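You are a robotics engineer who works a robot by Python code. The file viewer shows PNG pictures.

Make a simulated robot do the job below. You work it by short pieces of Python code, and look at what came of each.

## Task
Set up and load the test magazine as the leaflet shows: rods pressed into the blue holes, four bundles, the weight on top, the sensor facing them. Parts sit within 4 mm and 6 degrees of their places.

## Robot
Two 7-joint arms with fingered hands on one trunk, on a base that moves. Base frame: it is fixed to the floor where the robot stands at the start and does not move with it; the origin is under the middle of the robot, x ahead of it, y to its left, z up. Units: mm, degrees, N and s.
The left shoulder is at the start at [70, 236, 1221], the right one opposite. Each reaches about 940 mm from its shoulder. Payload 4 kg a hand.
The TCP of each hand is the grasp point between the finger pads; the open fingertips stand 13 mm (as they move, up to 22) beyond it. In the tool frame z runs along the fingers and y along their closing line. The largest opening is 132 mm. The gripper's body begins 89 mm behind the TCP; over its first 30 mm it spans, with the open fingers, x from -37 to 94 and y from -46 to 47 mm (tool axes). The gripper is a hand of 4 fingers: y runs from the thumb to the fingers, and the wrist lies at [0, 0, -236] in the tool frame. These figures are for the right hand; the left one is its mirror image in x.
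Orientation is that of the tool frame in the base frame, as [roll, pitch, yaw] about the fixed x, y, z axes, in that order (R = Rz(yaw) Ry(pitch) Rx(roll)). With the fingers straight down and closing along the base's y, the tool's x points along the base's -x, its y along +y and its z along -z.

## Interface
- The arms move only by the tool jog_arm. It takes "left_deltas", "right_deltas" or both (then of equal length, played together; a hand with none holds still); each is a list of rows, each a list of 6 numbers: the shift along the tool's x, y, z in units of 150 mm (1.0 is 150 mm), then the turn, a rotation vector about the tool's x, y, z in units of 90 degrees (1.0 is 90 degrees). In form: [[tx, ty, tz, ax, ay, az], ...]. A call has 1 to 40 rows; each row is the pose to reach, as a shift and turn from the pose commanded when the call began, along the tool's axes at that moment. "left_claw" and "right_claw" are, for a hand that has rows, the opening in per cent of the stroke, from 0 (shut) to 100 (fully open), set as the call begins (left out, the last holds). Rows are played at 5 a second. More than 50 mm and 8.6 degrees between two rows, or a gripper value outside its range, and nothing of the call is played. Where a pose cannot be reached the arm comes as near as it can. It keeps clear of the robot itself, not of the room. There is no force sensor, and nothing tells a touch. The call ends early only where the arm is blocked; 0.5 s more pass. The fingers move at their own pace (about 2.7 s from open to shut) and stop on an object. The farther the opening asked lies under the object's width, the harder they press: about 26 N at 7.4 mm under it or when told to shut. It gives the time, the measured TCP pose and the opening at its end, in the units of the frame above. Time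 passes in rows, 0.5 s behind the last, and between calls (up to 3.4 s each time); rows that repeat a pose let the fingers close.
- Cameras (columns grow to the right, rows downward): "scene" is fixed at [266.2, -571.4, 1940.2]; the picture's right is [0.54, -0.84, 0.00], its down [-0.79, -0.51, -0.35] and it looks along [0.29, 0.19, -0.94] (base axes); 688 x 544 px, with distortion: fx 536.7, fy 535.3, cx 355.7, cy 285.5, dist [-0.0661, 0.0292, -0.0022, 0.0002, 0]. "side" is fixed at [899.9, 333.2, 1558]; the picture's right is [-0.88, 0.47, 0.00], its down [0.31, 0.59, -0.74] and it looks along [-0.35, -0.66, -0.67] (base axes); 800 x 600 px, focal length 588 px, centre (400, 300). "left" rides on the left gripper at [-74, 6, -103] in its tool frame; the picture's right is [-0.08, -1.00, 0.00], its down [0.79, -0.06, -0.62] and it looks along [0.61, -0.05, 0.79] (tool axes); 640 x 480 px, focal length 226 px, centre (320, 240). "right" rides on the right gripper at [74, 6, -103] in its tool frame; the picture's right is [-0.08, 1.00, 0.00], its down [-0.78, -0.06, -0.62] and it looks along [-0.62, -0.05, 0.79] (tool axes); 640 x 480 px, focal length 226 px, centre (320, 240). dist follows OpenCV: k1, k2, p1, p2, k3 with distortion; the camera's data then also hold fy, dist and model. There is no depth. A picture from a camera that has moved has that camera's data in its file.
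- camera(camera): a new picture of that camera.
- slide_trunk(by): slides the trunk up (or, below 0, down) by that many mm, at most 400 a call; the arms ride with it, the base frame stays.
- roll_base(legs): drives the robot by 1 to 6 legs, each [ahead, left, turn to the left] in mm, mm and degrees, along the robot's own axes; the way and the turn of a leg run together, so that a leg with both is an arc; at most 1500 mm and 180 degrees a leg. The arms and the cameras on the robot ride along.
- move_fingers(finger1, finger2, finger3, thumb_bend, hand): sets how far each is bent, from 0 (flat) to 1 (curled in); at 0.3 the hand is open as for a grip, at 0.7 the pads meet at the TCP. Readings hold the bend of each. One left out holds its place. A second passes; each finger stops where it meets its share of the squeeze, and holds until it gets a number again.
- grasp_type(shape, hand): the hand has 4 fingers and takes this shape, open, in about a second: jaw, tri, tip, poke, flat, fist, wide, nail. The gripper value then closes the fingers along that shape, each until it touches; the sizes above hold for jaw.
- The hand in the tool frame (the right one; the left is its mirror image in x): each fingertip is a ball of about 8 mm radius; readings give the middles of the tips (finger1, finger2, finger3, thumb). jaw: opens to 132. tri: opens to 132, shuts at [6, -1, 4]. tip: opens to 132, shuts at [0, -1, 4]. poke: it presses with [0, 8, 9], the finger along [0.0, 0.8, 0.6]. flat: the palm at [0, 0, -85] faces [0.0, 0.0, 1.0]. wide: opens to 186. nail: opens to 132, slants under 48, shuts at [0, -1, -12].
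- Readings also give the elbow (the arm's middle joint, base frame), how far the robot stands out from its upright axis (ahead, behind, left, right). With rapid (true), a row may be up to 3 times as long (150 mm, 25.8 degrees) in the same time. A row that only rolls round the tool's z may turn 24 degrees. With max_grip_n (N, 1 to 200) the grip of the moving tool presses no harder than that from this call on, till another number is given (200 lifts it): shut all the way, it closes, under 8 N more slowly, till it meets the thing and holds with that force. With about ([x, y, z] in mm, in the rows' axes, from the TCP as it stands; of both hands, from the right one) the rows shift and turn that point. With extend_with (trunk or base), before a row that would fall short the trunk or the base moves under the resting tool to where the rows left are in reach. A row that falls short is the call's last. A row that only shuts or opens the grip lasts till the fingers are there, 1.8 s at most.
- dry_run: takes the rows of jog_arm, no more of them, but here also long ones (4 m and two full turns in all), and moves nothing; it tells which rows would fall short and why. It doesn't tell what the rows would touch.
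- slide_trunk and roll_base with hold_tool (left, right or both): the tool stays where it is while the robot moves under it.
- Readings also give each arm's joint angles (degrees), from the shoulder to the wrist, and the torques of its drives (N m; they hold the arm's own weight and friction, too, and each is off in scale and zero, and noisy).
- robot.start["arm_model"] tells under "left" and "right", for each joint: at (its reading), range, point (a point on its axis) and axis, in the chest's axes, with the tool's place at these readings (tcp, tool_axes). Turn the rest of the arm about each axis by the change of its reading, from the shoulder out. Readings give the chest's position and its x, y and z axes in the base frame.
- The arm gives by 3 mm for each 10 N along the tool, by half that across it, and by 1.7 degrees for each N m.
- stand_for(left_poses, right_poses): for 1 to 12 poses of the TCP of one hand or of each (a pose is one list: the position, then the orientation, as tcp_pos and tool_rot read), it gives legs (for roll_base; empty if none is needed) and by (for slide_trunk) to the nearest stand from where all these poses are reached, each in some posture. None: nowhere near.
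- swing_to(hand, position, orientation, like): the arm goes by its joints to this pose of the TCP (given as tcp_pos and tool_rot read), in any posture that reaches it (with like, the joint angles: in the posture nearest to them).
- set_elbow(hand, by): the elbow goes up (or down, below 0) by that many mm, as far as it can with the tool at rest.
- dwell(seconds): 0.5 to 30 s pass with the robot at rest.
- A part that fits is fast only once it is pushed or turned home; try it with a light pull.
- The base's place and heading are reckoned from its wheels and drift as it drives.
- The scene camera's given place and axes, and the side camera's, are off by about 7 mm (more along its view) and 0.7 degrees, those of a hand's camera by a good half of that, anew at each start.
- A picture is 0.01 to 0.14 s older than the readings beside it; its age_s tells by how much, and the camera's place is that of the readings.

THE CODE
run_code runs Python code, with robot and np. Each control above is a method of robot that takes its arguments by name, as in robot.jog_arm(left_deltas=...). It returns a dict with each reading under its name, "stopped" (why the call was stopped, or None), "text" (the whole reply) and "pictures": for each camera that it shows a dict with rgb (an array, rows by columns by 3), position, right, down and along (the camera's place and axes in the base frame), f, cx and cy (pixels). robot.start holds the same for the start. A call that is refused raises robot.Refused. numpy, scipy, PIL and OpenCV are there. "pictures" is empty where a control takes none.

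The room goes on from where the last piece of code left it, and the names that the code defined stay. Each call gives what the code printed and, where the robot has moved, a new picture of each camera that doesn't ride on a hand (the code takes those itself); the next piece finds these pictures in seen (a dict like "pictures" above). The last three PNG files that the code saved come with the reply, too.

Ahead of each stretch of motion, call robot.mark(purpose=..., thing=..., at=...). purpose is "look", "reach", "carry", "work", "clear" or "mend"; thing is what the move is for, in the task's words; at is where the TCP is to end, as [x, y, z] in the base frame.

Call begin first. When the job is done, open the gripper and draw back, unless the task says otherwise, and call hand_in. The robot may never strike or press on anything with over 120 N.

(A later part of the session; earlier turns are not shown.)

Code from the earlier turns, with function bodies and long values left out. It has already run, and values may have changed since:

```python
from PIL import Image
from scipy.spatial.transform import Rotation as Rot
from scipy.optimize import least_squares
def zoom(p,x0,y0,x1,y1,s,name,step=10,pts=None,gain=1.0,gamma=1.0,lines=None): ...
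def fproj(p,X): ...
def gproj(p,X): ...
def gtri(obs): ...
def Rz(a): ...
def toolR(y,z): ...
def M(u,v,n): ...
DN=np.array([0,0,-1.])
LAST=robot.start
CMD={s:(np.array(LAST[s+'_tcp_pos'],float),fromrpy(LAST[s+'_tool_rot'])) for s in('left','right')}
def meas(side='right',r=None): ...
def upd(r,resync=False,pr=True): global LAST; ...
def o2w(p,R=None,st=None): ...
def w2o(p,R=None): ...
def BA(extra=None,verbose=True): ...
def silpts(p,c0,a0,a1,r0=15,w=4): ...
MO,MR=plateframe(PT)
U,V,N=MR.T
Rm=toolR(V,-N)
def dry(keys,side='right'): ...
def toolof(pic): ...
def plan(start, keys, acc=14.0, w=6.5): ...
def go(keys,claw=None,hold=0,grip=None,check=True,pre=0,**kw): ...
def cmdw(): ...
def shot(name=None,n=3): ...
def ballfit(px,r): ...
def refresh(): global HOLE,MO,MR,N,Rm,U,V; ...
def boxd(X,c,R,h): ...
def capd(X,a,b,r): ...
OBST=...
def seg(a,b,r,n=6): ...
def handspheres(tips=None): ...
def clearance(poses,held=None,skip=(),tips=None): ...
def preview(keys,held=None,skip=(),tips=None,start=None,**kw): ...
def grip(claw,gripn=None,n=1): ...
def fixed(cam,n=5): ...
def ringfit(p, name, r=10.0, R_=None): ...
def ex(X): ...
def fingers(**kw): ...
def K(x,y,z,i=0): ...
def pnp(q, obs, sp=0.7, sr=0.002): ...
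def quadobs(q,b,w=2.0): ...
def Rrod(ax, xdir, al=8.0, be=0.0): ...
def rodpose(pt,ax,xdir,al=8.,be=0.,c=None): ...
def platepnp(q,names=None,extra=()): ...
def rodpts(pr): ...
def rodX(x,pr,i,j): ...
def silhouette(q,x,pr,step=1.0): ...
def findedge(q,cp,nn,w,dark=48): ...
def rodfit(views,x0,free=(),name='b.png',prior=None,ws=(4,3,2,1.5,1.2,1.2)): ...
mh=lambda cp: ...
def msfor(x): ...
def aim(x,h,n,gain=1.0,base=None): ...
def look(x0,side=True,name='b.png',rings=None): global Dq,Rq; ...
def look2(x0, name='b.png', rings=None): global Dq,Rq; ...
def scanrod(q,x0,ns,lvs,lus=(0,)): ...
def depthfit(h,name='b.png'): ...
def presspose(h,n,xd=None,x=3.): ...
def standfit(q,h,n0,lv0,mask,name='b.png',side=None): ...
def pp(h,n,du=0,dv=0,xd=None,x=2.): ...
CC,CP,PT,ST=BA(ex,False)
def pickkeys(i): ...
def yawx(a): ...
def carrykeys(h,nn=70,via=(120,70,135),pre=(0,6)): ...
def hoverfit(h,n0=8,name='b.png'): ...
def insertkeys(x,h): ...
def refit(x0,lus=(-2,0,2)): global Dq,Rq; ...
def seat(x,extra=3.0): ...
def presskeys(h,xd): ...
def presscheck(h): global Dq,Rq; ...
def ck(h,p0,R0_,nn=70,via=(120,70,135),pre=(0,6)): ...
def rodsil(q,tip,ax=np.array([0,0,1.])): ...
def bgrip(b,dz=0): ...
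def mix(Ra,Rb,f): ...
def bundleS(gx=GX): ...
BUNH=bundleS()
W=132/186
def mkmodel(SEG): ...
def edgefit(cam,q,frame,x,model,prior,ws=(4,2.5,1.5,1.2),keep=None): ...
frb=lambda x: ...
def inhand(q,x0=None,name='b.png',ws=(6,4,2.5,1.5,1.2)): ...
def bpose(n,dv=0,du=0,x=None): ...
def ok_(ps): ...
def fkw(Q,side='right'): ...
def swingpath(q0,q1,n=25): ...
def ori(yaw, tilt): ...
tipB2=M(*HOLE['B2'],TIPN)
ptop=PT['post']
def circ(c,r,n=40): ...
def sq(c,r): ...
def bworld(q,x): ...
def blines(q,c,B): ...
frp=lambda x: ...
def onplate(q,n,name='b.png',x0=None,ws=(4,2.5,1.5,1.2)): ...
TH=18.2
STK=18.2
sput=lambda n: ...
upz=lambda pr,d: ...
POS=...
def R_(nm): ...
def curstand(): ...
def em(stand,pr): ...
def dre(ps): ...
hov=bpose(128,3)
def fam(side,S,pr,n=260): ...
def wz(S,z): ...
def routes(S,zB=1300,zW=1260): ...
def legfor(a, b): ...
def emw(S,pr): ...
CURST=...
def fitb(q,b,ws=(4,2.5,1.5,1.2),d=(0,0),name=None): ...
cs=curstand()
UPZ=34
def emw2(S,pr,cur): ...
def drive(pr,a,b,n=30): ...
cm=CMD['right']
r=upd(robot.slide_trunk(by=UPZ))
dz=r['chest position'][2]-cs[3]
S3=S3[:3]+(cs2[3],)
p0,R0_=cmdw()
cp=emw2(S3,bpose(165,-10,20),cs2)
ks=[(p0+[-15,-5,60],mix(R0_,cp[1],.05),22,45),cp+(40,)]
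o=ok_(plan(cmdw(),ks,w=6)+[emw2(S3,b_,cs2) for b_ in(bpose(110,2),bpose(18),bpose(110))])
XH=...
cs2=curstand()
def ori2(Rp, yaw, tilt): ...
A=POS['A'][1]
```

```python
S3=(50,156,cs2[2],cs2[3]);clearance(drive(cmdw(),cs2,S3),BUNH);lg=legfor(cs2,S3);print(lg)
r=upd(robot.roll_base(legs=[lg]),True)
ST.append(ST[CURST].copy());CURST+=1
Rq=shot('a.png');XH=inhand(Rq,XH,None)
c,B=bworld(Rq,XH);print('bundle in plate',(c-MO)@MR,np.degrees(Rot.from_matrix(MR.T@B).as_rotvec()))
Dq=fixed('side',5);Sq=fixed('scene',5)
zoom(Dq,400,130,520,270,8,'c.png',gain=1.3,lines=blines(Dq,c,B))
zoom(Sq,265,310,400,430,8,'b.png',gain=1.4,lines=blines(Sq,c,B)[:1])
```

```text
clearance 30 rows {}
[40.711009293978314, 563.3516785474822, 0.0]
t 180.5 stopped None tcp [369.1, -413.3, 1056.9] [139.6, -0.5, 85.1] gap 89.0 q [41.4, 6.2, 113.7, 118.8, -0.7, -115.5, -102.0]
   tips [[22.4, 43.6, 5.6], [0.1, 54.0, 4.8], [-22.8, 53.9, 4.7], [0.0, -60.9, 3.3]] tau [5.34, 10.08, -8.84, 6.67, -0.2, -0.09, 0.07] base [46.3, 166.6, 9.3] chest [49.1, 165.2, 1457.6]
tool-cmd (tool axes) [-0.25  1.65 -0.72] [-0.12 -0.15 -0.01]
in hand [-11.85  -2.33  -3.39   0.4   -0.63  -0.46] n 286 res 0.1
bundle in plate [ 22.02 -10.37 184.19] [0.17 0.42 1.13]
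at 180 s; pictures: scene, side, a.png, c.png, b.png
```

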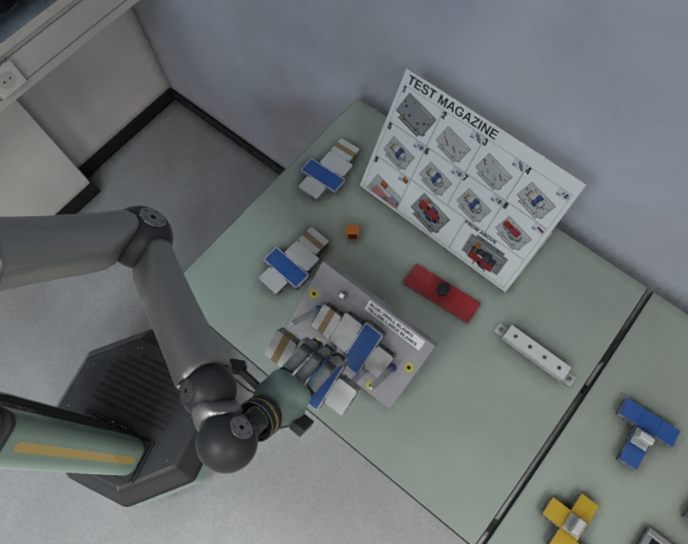

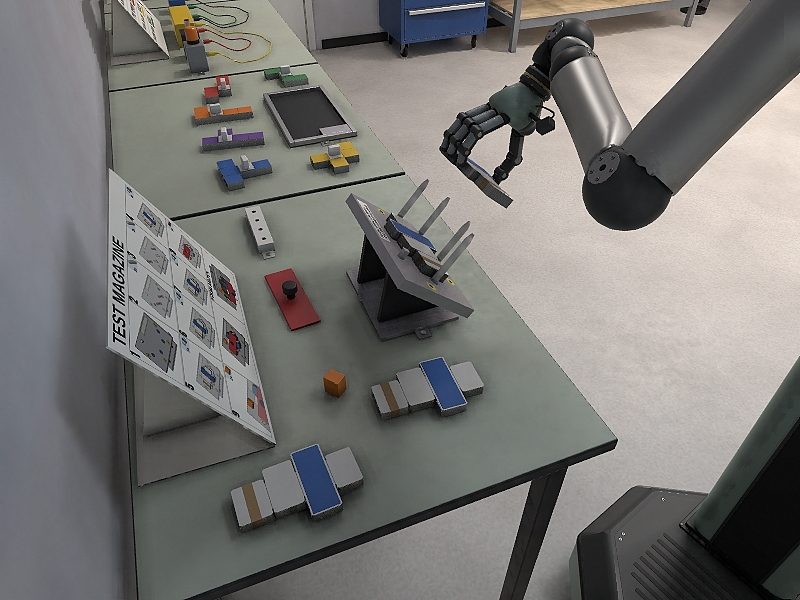

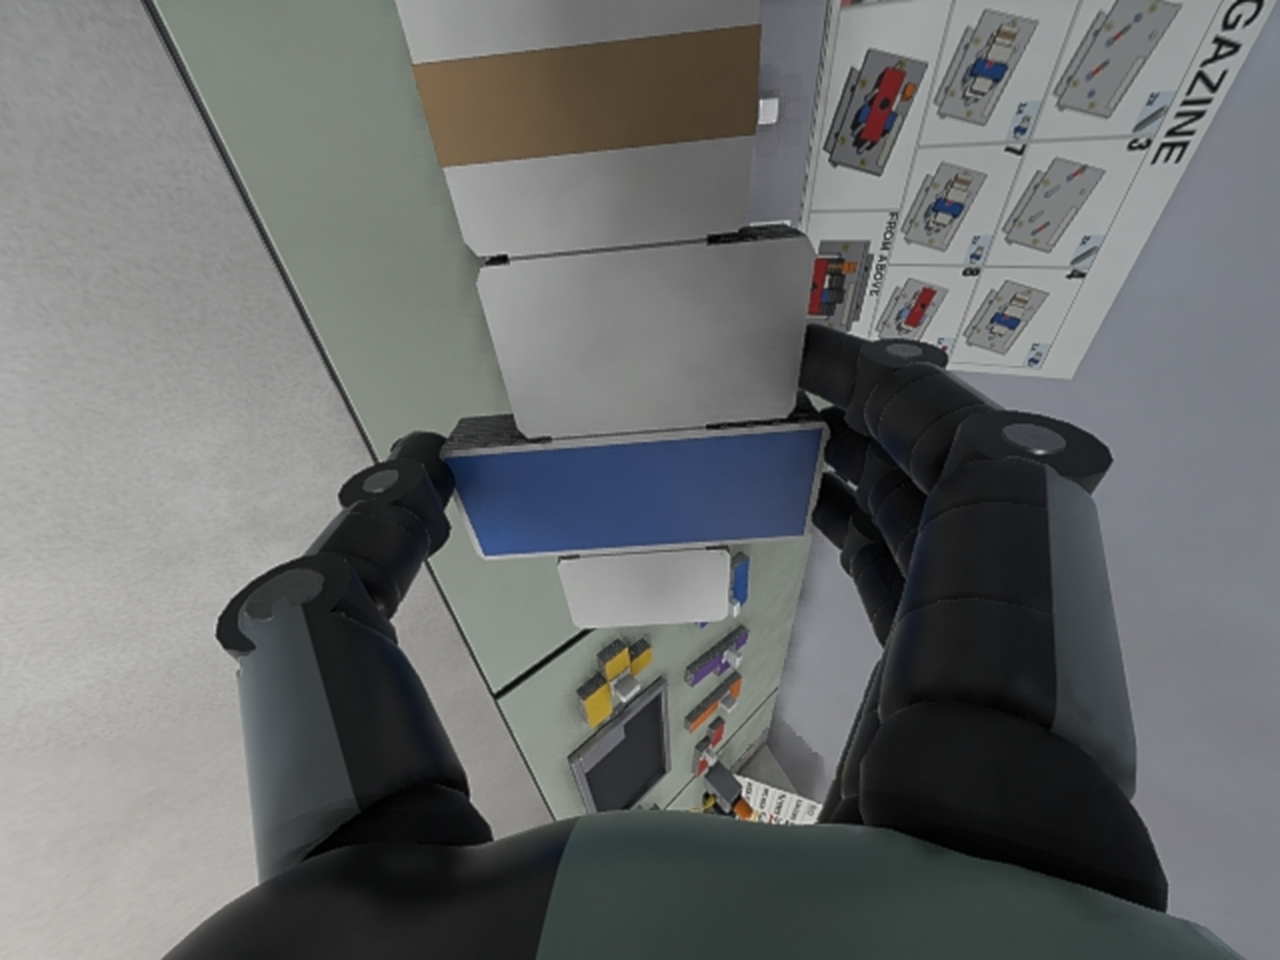

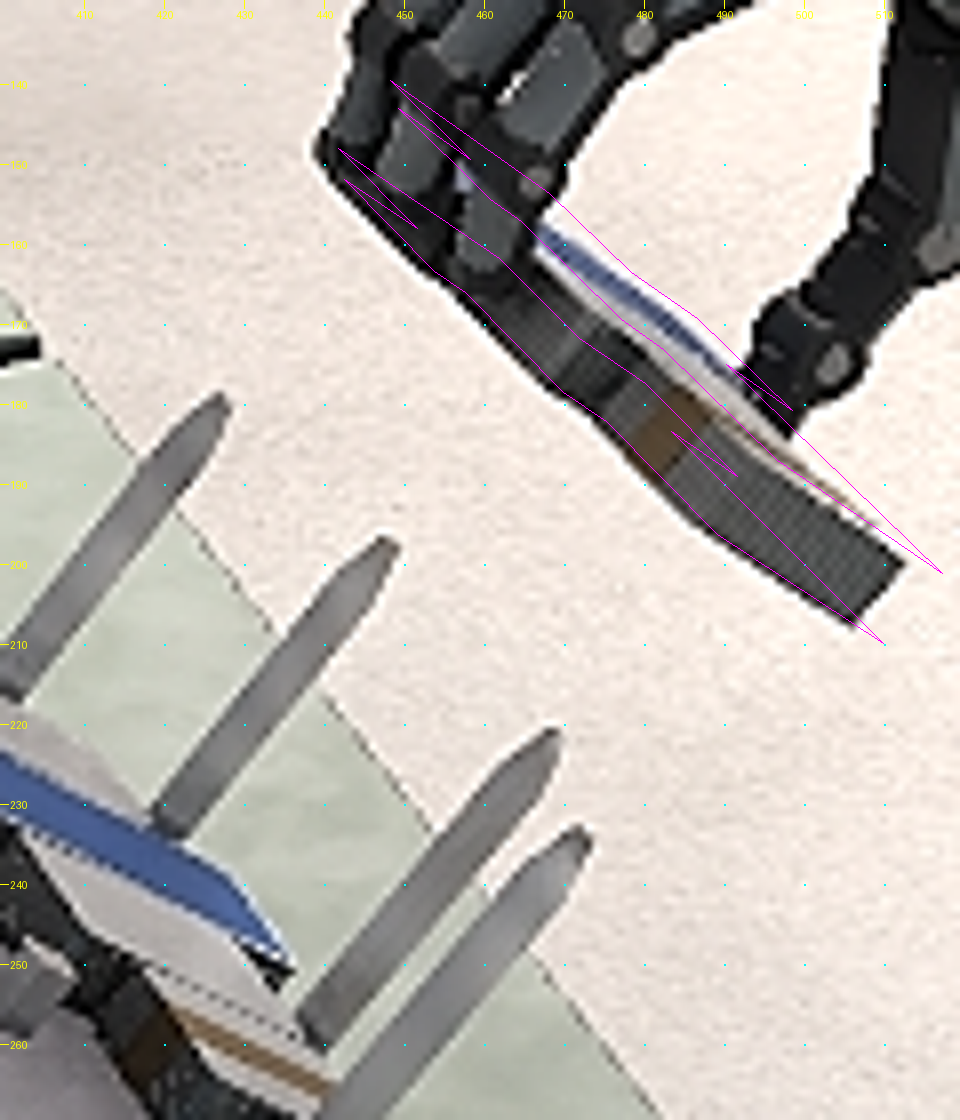

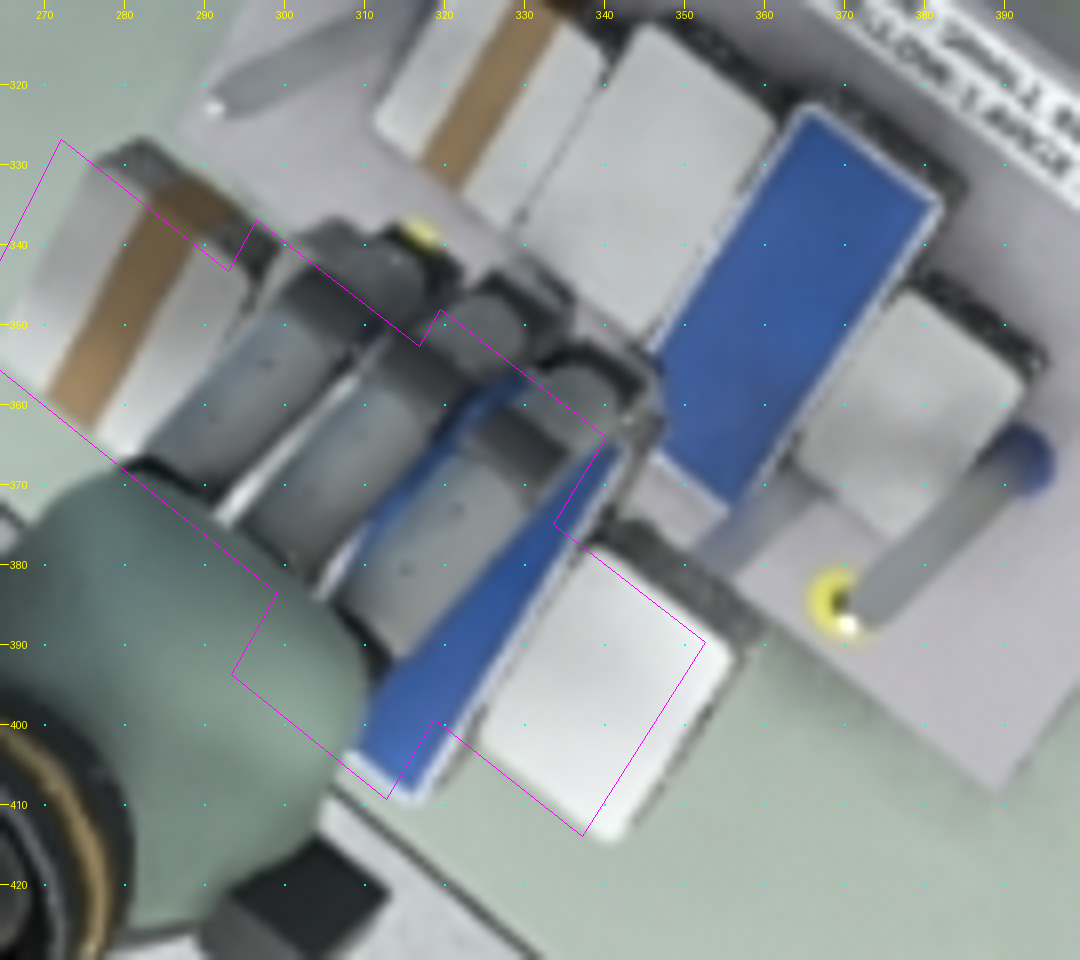

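```python
def segmodel(S):
    P_=[];T_=[];I_=[]
    for i,(a,b) in enumerate(S):
        a=np.array(a,float);b=np.array(b,float);L=np.linalg.norm(b-a)
        for f in np.linspace(0,1,max(4,int(L/1.5))): P_.append(a+(b-a)*f);T_.append((b-a)/L);I_.append(i)
    return np.array(P_),np.array(T_),np.array(I_)
MS=segmodel([((-80.2,-24,0),(-80.2,24,0)),((-94,-24,0),(-94,24,0)),((60,-22,0),(60,22,0)),((28,27.8,0),(54,27.8,0)),((28,-27.8,0),(54,-27.8,0)),((18.9,-44,0),(18.9,30,0)),((-105,-27.9,0),(-72,-27.9,0)),((-105,27.7,0),(-72,27.7,0))])
MD=segmodel([((-110,-22,-TH+.3),(-110,22,-TH+.3)),((-104,27.8,-TH+.3),(-70,27.8,-TH+.3)),((-60,41.6,-TH+.3),(-28,41.6,-TH+.3)),((-94,27.8,-2),(-94,27.8,-15)),((-80.2,27.8,-2),(-80.2,27.8,-15)),((-110,-22,0),(-110,22,0))])
def multifit(views,frame,x,prior,ws,extra=None):
    x=np.array(x,float);x0=x.copy()
    for w in ws:
        D_=[]
        for q,(P_,T_,I_) in views:
            c,B=frame(x);cp=fproj(q,c+P_@B.T);t=fproj(q,c+(P_+T_*.5)@B.T)-cp;t/=np.linalg.norm(t,axis=1)[:,None];nn=np.c_[t[:,1],-t[:,0]]
            e,ok,g,lum=findedge(q,cp,nn,w,dark=30);D_.append((q,P_[ok],e[ok],nn[ok],np.minimum(1,g[ok]/15),I_[ok]))
        def f(z):
            c,B=frame(z);r=[((fproj(q,c+P_@B.T)-e)*nn).sum(1)*g for q,P_,e,nn,g,I_ in D_]
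            return np.concatenate(r+[(z-x0)/prior*.3]+([extra(z)] if extra else []))
        s=least_squares(f,x,loss='cauchy',f_scale=max(.3,w/4));x=s.x
    c,B=frame(x)
    for q,P_,e,nn,g,I_ in D_:
        r=((fproj(q,c+P_@B.T)-e)*nn).sum(1);print('   res by edge',[round(float(np.median(r[I_==i])),2) for i in sorted(set(I_))])
    return x
co,Bo=w2o(*bworld(Rq,XH))
def frs(z):
    Q=Rz(z[2]);cc=np.array([500,-400,0.]);return Q@(co-cc)+cc+[z[0],z[1],z[3]],Q@Bo
z=multifit([(Sq,MS),(Dq,MD)],frs,[-1,1,0.05,0],np.array([10,10,1,1.]),(3,2,1.5,1.2));print(z)
ST[CURST]=np.array([z[0],z[1],np.radians(z[2])])
Rq=shot(None);c,B=bworld(Rq,XH);print('bundle in plate',(c-MO)@MR,np.degrees(Rot.from_matrix(MR.T@B).as_rotvec()))
zoom(Sq,260,310,400,430,8,'b.png',gain=1.4,lines=blines(Sq,c,B)[:1])
zoom(Dq,420,130,520,230,10,'c.png',gain=1.3,lines=blines(Dq,c,B))
LTR=gtri([(CP['S0'],(586,184)),(CP['D0'],(108.5,168.5))]);print(LTR)
uv=gproj(Rq,[ptop,LTR[0]]);print(uv)
a=uv[0].astype(int);i1=zoom(Rq,a[0]-18,a[1]-18,a[0]+17,a[1]+17,18,None,gain=1.3,lines=[gproj(Rq,sq(ptop,5))])
a=uv[1].astype(int);i2=zoom(Rq,a[0]-18,a[1]-18,a[0]+17,a[1]+17,18,None,gain=1.3,pts=uv[1:])
o=Image.new('RGB',(1260,630));o.paste(i1,(0,0));o.paste(i2,(630,0));o.save('a.png')
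```

```text
res by edge [-0.1, -0.1, 0.2, -0.19, 0.31, 0.0, 0.2, -0.25]
   res by edge [0.1, -0.0, 0.0, -0.4, 0.35, -0.1]
[-0.07  3.11  0.2  -1.61]
tool-cmd (tool axes) [-0.25  1.65 -0.72] [-0.12 -0.15 -0.01]
bundle in plate [ 27.92  -8.57 182.68] [0.17 0.52 1.24]
(array([ 921.15, -632.56, 1084.95]), [array([-0.2,  0.2]), array([-0.3, -0.1])])
[[382.43  54.56]
 [533.55 188.44]]
at 180 s; pictures: b.png, c.png, a.png
```

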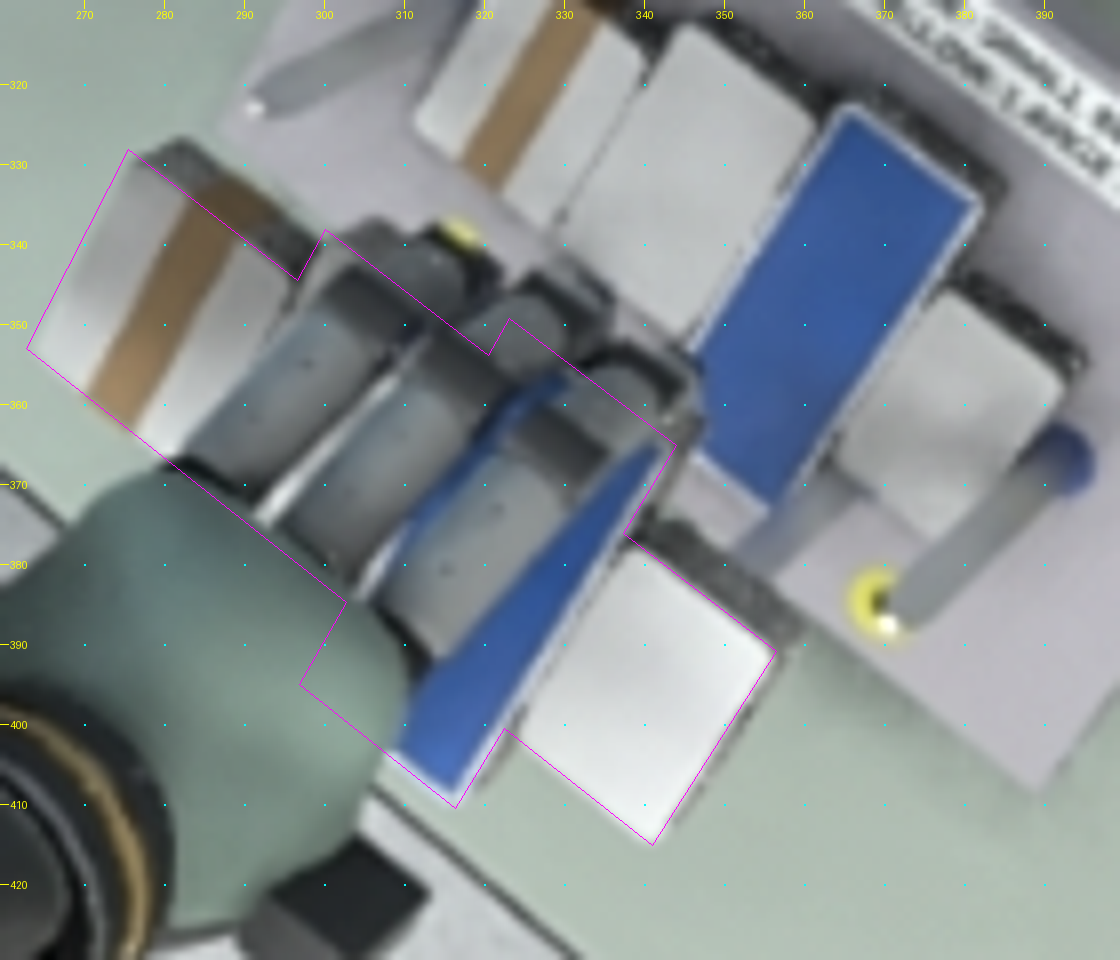

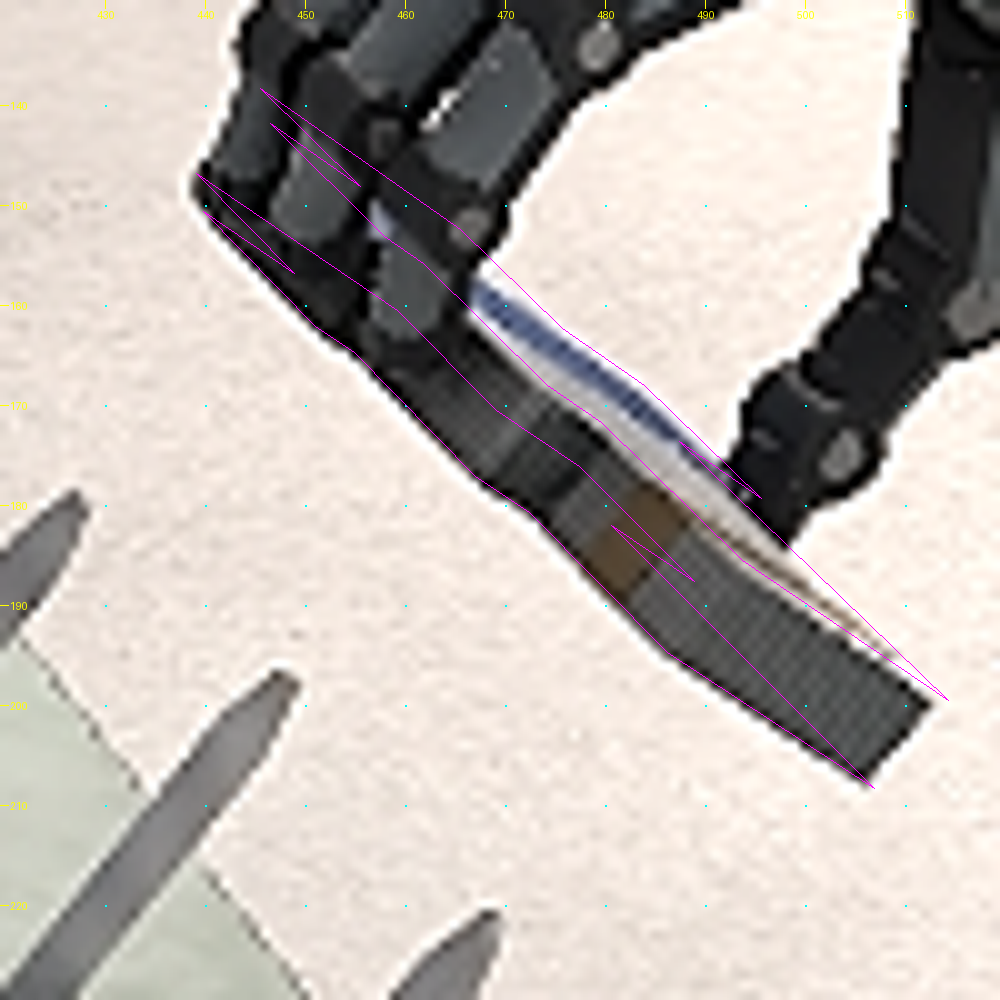

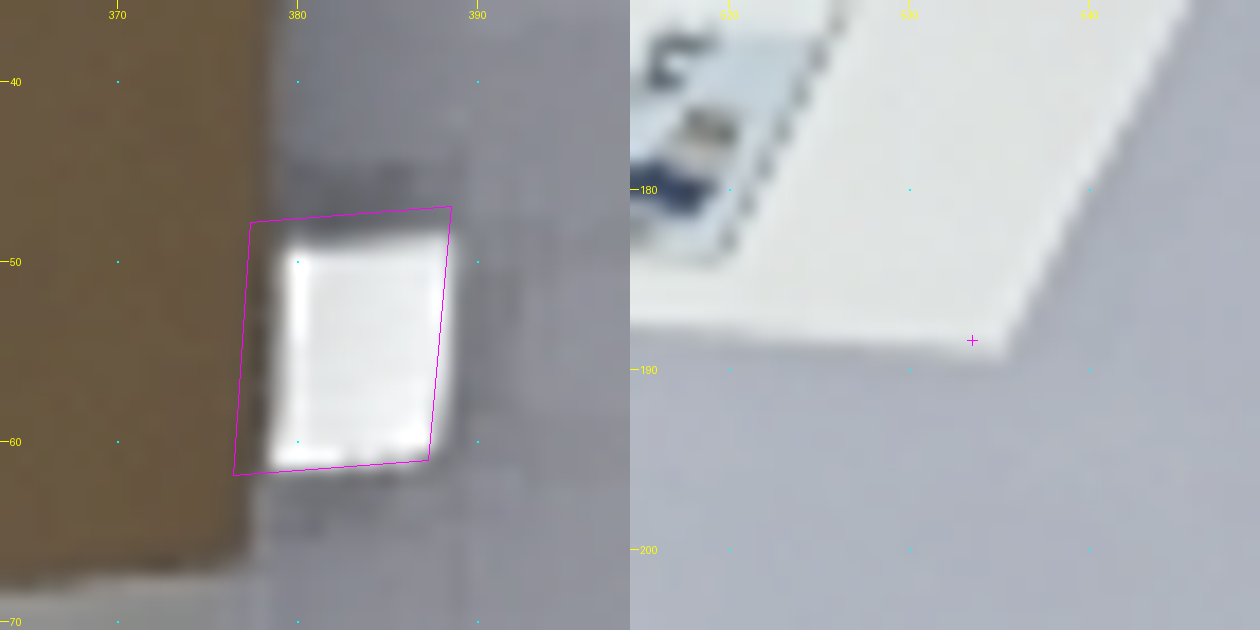

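```python
go([bpose(111,2.5)+(18,)])
print(LAST['right_elbow'])
def hovercheck():
    global Rq,Dq,Sq,XH
    Rq=shot('a.png');XH=inhand(Rq,XH,None,ws=(3,2,1.5,1.2));c,B=bworld(Rq,XH);print('bundle in plate (arm)',(c-MO)@MR,np.degrees(Rot.from_matrix(MR.T@B).as_rotvec()))
    Dq=fixed('side',5);Sq=fixed('scene',5)
    fr=lambda z:(c+MR@z[:3],Rot.from_rotvec(N*np.radians(z[3])).as_matrix()@B)
    z=multifit([(Sq,MS),(Dq,MD)],fr,[0,0,0,0],np.array([3,3,3,.3]),(2,1.5,1.2));c2,B2=fr(z);print('fixed cams: shift',z,'->',(c2-MO)@MR)
    zoom(Sq,270,300,400,415,8,'b.png',gain=1.4,lines=blines(Sq,c2,B2)[:1])
    uv=gproj(Rq,[tipB2,ptop]);print(uv)
    a=uv[0].astype(int);i1=zoom(Rq,a[0]-15,a[1]-20,a[0]+20,a[1]+15,18,None,gain=1.4,lines=[gproj(Rq,circ(tipB2,2.6))])
    a=uv[1].astype(int);i2=zoom(Rq,a[0]-18,a[1]-18,a[0]+17,a[1]+17,18,None,gain=1.4,lines=[gproj(Rq,sq(ptop,5))])
    o=Image.new('RGB',(1260,630));o.paste(i1,(0,0));o.paste(i2,(630,0));o.save('c.png');return (c2-MO)@MR
hb=hovercheck()
```

```text
rows 4
t 181.7 stopped None tcp [407.9, -415.7, 1020.4] [139.8, -0.5, 83.9] gap 89.0 q [42.4, 2.8, 112.3, 113.6, -0.5, -106.2, -99.9]
   tips [[22.4, 43.6, 5.6], [0.1, 54.0, 4.8], [-22.8, 53.9, 4.7], [0.0, -60.9, 3.3]] tau [6.99, 8.68, -8.2, 7.41, -0.27, -0.1, -0.09] base [46.3, 166.5, 9.3] chest [50.4, 162.5, 1456.3]
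   off [-0.1 -0.5 -0.1] [-0.3  0.2  0.2]
[382.2, -66.0, 1194.6]
tool-cmd (tool axes) [-1.58  2.24  0.61] [ 0.09 -0.12 -0.3 ]
in hand [-11.86  -2.32  -3.4    0.4   -0.64  -0.44] n 285 res 0.1
bundle in plate (arm) [ 26.8   -1.7  128.62] [-0.09 -0.13  0.29]
   res by edge [-0.11, -0.11, 0.19, -0.2, 0.3, -0.01, 0.26, -0.19]
   res by edge [-0.01, -0.1, -0.1, -0.42, 0.18, 0.09]
fixed cams: shift [-1.3  -0.62  0.02 -0.07] -> [ 25.5   -2.32 128.64]
[[233.2  137.78]
 [389.79  48.77]]
at 182 s; pictures: scene, side, a.png, b.png, c.png
```

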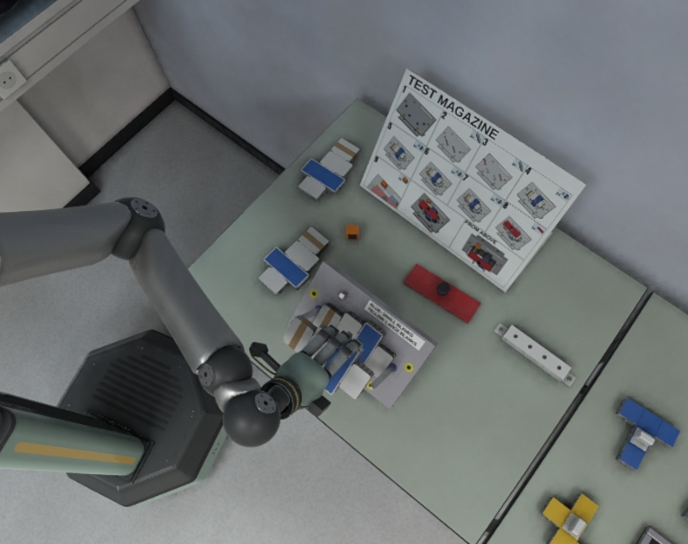

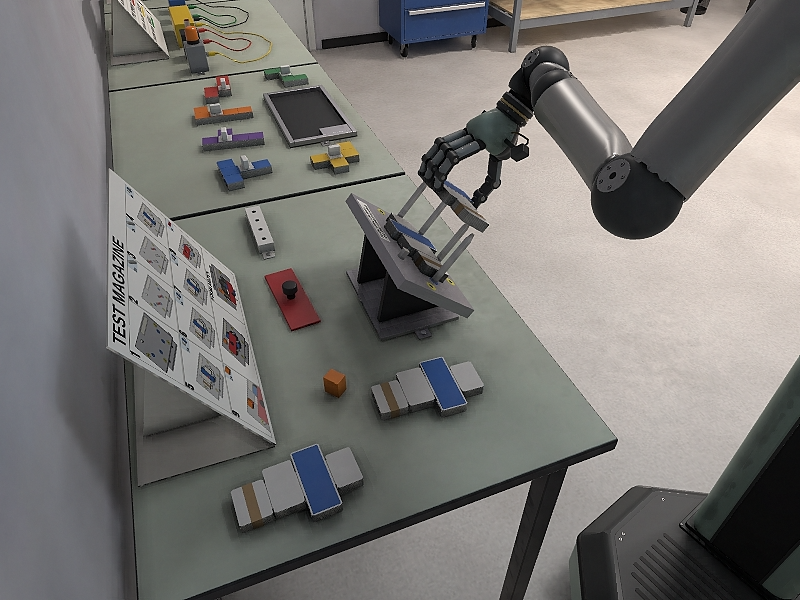

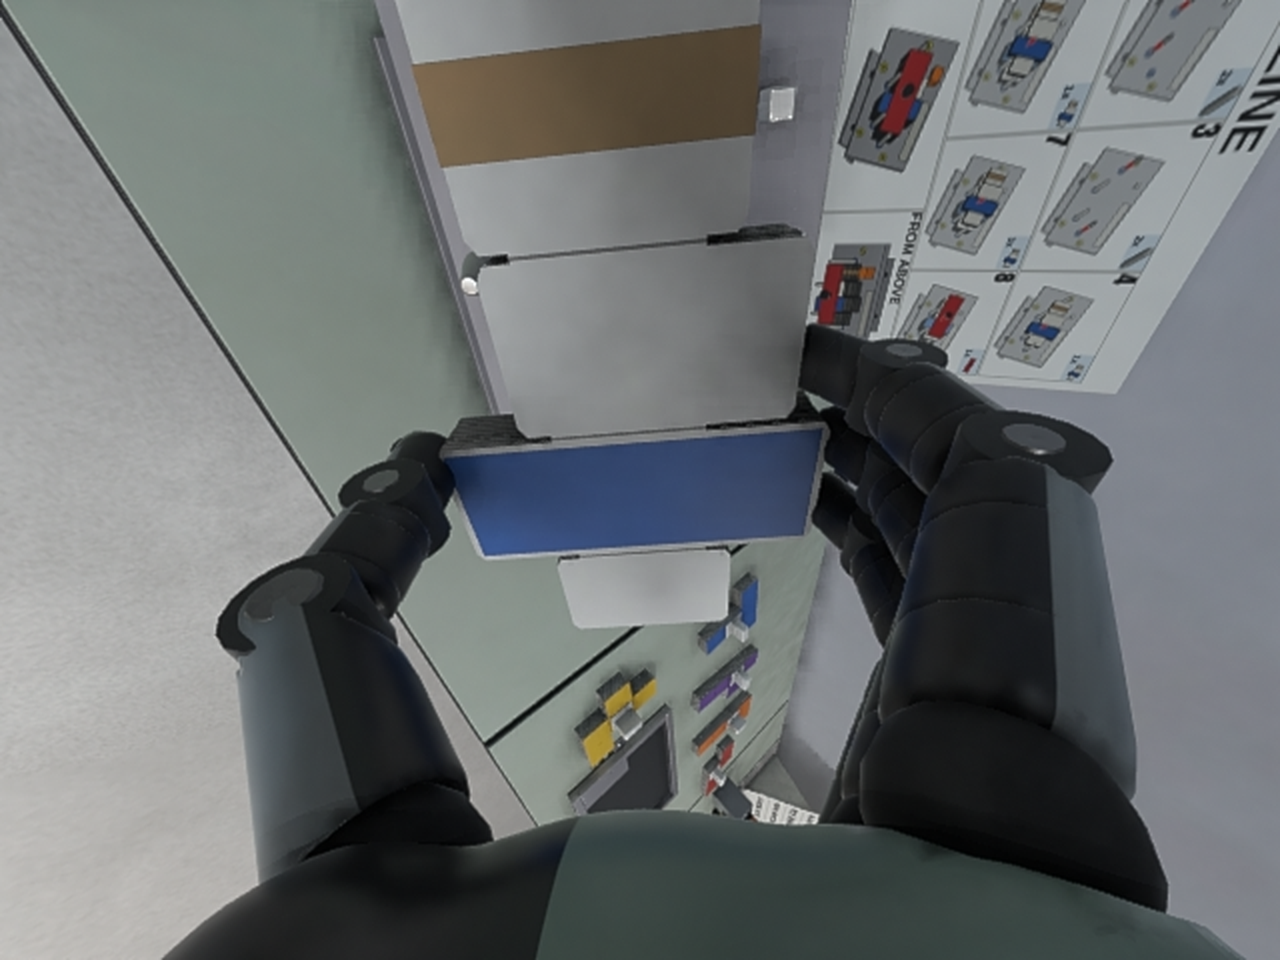

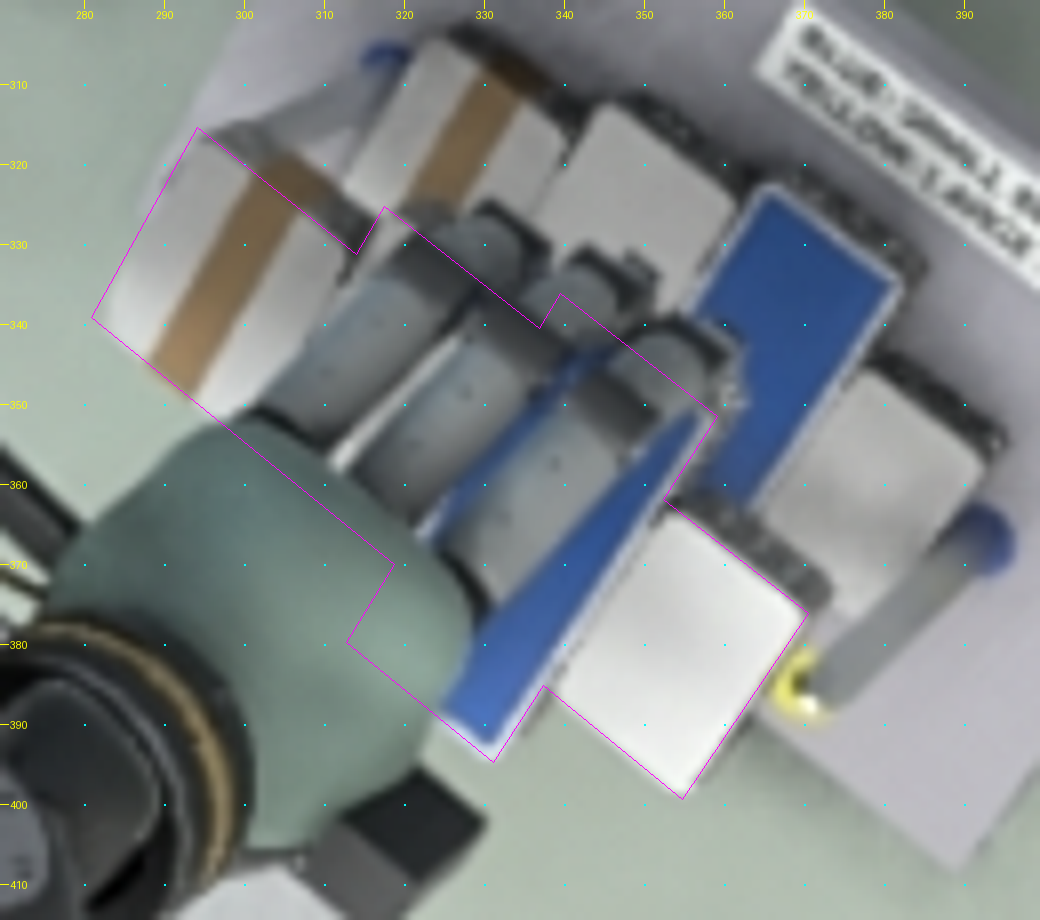

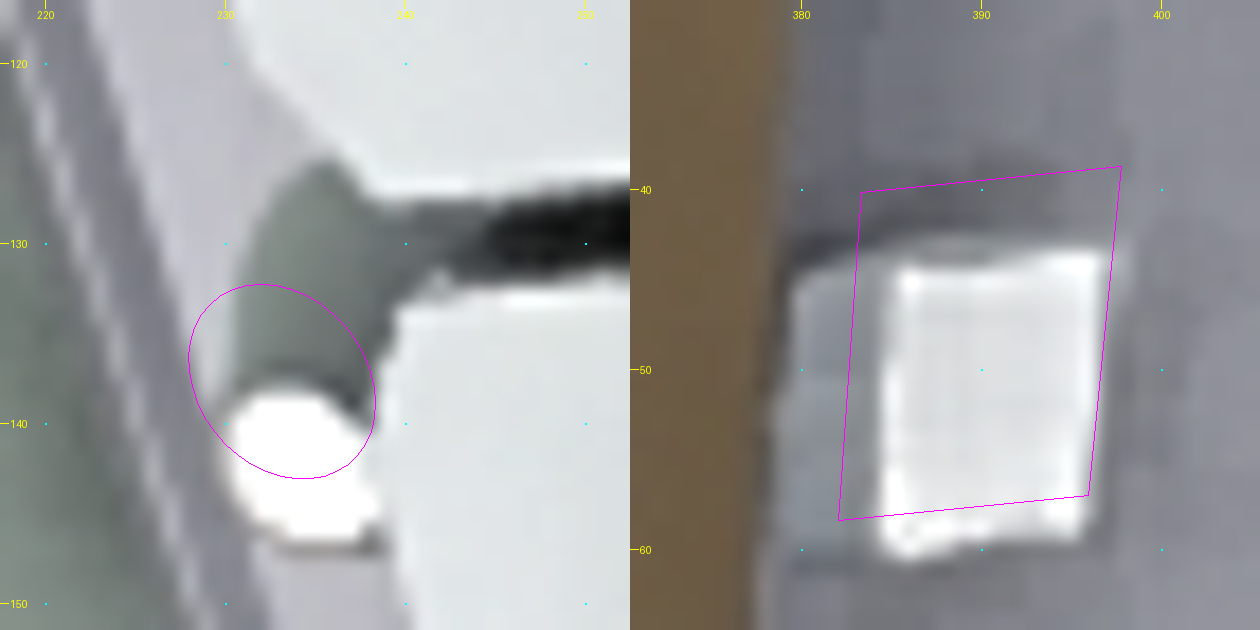

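```python
DU,DV=0.2,-1.0
def lower(n,DU,DV,lift=1.0):
    return [bpose(102,1.8+DV,DU)+(5,2),bpose(86,1.5+DV,DU)+(6,3),bpose(n+12,1.3+DV,DU)+(14,4),bpose(n+lift,0.4+DV,DU)+(5,)]
go(lower(STK,DU,DV))
def setcheck():
    global Rq,Dq,XH
    Rq=platepnp(shot('a.png'));XH=inhand(Rq,XH,None,ws=(3,2,1.5,1.2))
    c,B=bworld(Rq,XH);print('bundle in plate',(c-MO)@MR,np.degrees(Rot.from_matrix(MR.T@B).as_rotvec()))
    Dq=fixed('side',4);zoom(Dq,375,175,485,295,9,'c.png',gain=1.3,lines=blines(Dq,c,B)[:1])
setcheck()
```

```text
rows 11
t 184.3 stopped None tcp [464.5, -423.2, 949.7] [139.8, -0.6, 83.8] gap 89.0 q [42.5, 2.3, 112.9, 99.5, -0.9, -91.5, -99.9]
   tips [[22.4, 43.6, 5.6], [0.1, 54.0, 4.8], [-22.8, 53.9, 4.7], [0.0, -60.9, 3.3]] tau [7.92, 10.2, -8.51, 6.55, -0.51, 0.41, -0.01] base [46.3, 166.6, 9.3] chest [50.4, 163.0, 1456.3]
   off [ 0.2 -1.6  1.5] [-0.2  0.2  0.1]
tool-cmd (tool axes) [-2.6   0.46  0.15] [ 0.18 -0.24 -0.19]
pnp [-0.01 -1.83 -0.87  0.07 -0.02  0.03] rms 0.0
pnp [-0.01 -1.82 -0.87  0.07 -0.02  0.03] rms 0.0
rings used 1
in hand [-11.78  -2.33  -3.43   0.43  -0.69  -0.41] n 283 res 0.1
bundle in plate [25.83 -6.49 36.8 ] [-0.2  -0.23  0.13]
at 184 s; pictures: scene, side, a.png, c.png
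```

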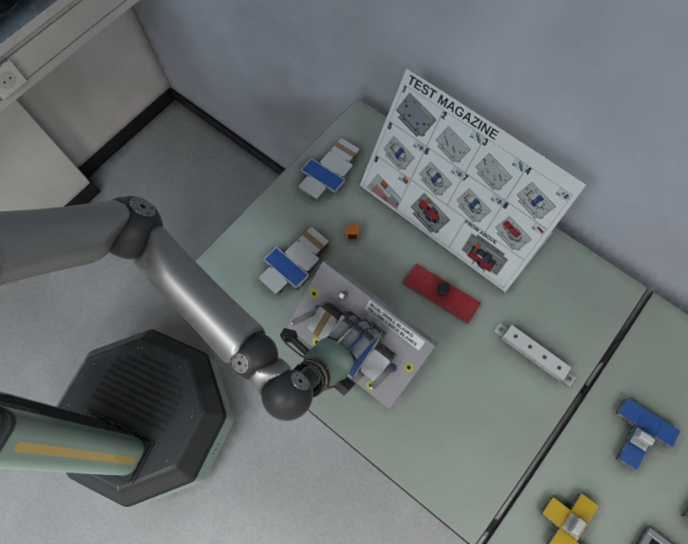

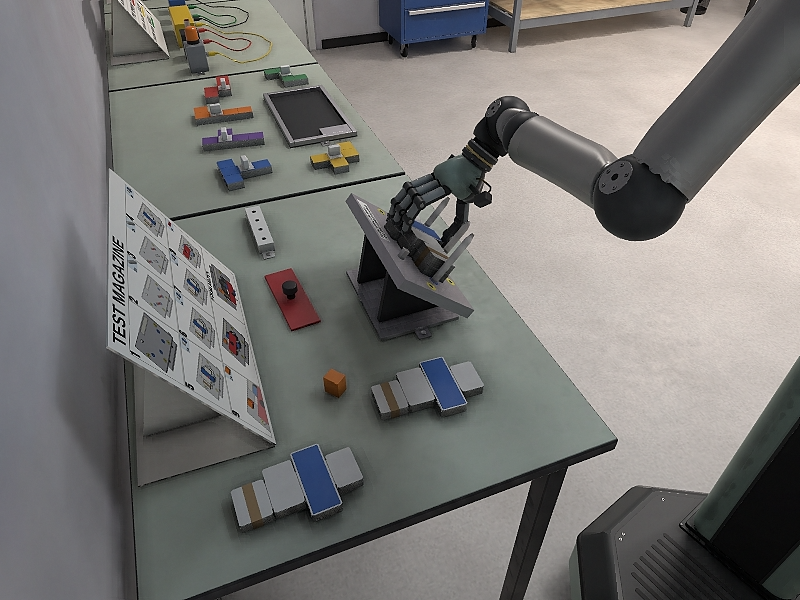

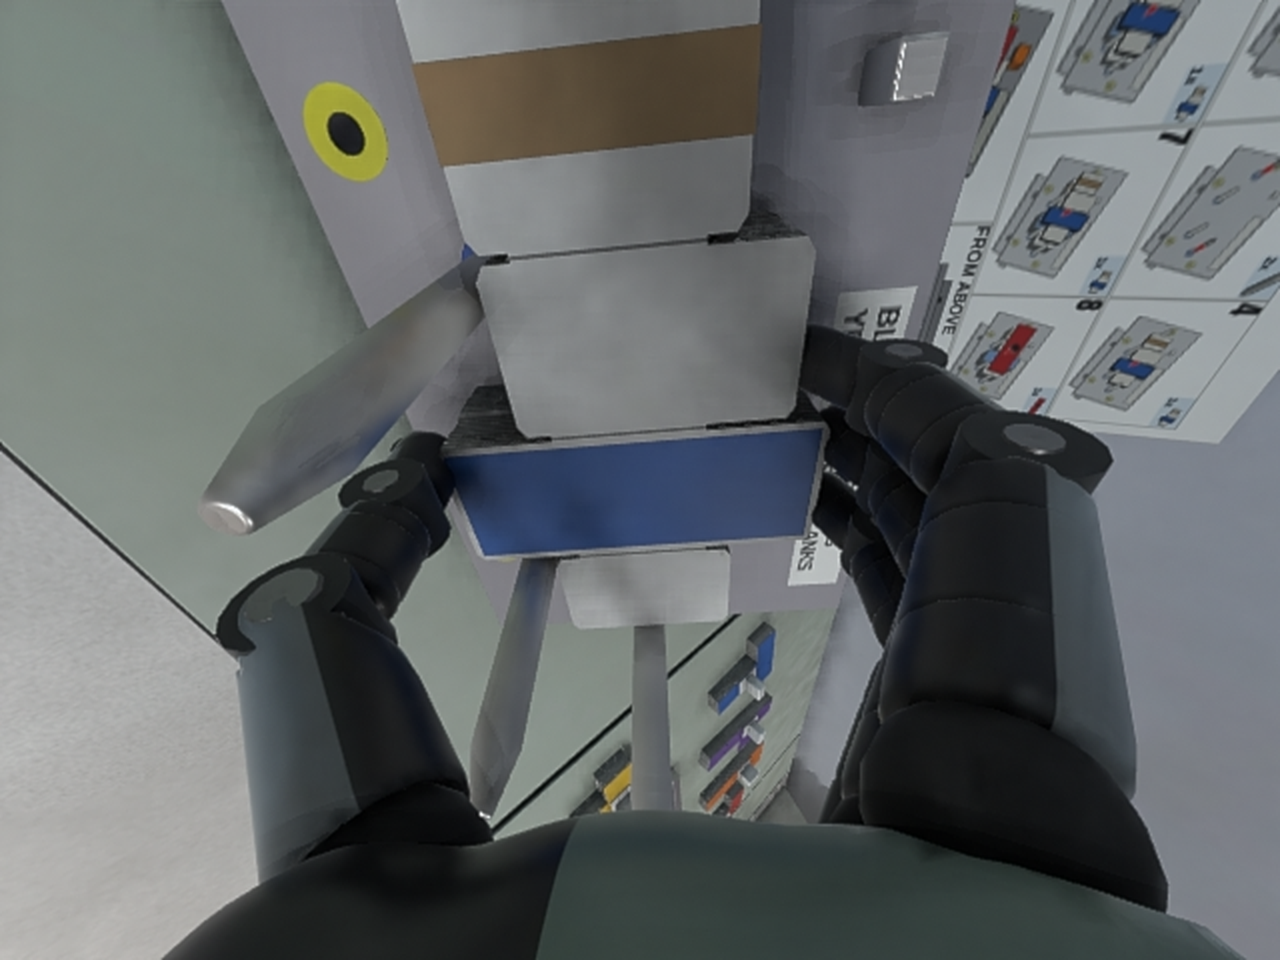

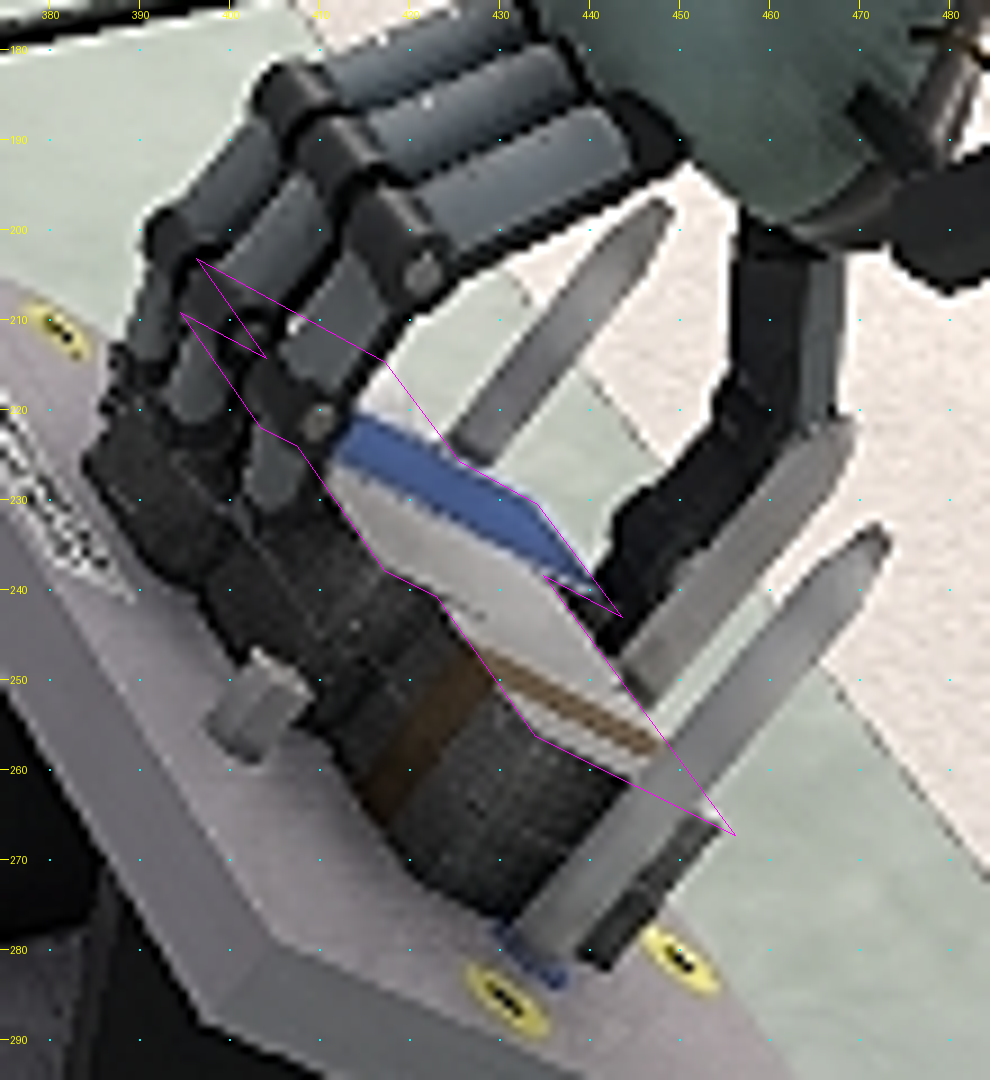

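```python
p0,R0_=cmdw()
robot.mark(purpose='clear',thing='second bundle',at=[float(v) for v in p0+N*60])
grip(119*W)
go([(p0+N*20,R0_,9,4),(p0+N*60,R0_,18)])
STK=36.4
Rq=platepnp(shot('a.png'));x=onplate(Rq,STK)
print(LAST['right_elbow'])
pc,Rc=bgrip('A')
for k1,uvn,yw,tl in [((5,25,128),(-70,125,105),.3,.5),((5,30,125),(-100,125,100),.5,.3),((5,30,125),(-90,110,105),.4,.4)]:
    ks=[(M(*k1),R0_,24,25),(M(*uvn),ori2(Rc,yw,tl),36,70),(pc+[0,0,95],ori2(Rc,.95,.95),36,40),(pc+[0,0,28],Rc,20)]
    preview(ks,None,('bA',));print(ok_(plan(cmdw(),ks)+[(pc,Rc)]))
```

```text
t 185.9 stopped None tcp [464.2, -423.9, 948.0] [139.8, -0.5, 83.9] gap 119.7 q [42.6, 2.4, 113.0, 99.4, -1.0, -91.5, -100.0]
   tips [[22.9, 66.8, 7.0], [0.0, 66.8, 6.0], [-23.1, 66.9, 4.9], [-0.2, -69.4, 3.8]] tau [7.32, 7.87, -8.46, 6.44, -0.36, -0.16, 0.01] base [46.3, 166.5, 9.3] chest [50.4, 162.5, 1456.3]
rows 5
t 187.4 stopped None tcp [425.4, -419.5, 993.2] [139.8, -0.4, 83.9] gap 120.0 q [42.8, 2.6, 113.2, 108.8, -1.2, -101.0, -100.0]
   tips [[22.9, 66.8, 7.0], [0.0, 66.8, 6.0], [-23.1, 66.9, 4.9], [-0.2, -69.4, 3.8]] tau [7.53, 7.8, -8.76, 6.71, -0.33, -0.19, 0.05] base [46.3, 166.6, 9.3] chest [50.2, 162.5, 1456.3]
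   off [-0.6 -2.1 -1. ] [-0.4  0.2  0.2]
tool-cmd (tool axes) [-1.97  0.27  0.64] [ 0.16 -0.13 -0.29]
pnp [-0.02 -0.49 -0.48  0.02 -0.07  0.09] rms 0.02
pnp [-0.02 -0.49 -0.48  0.02 -0.07  0.09] rms 0.02
rings used 2
on plate [25.97 -6.9  36.77 -0.1   0.17 -0.11] n 285 res 0.1
[384.2, -61.0, 1195.4]
clearance 21 rows {'hand:table': (25.3, 20), 'hand:plate': (-14.6, 14), 'hand:post': (26.7, 12), 'hand:rB2': (16.1, 2), 'hand:rB1': (29.5, 5)}
OK
clearance 21 rows {'hand:table': (25.3, 20), 'hand:plate': (-9.7, 14), 'hand:rB2': (12.6, 2), 'hand:rB1': (14.0, 5)}
OK
clearance 21 rows {'hand:table': (25.3, 20), 'hand:plate': (-13.9, 14), 'hand:post': (26.9, 12), 'hand:rB2': (13.2, 2), 'hand:rB1': (15.2, 5)}
OK
at 187 s; pictures: scene, side, a.png, b.png
```

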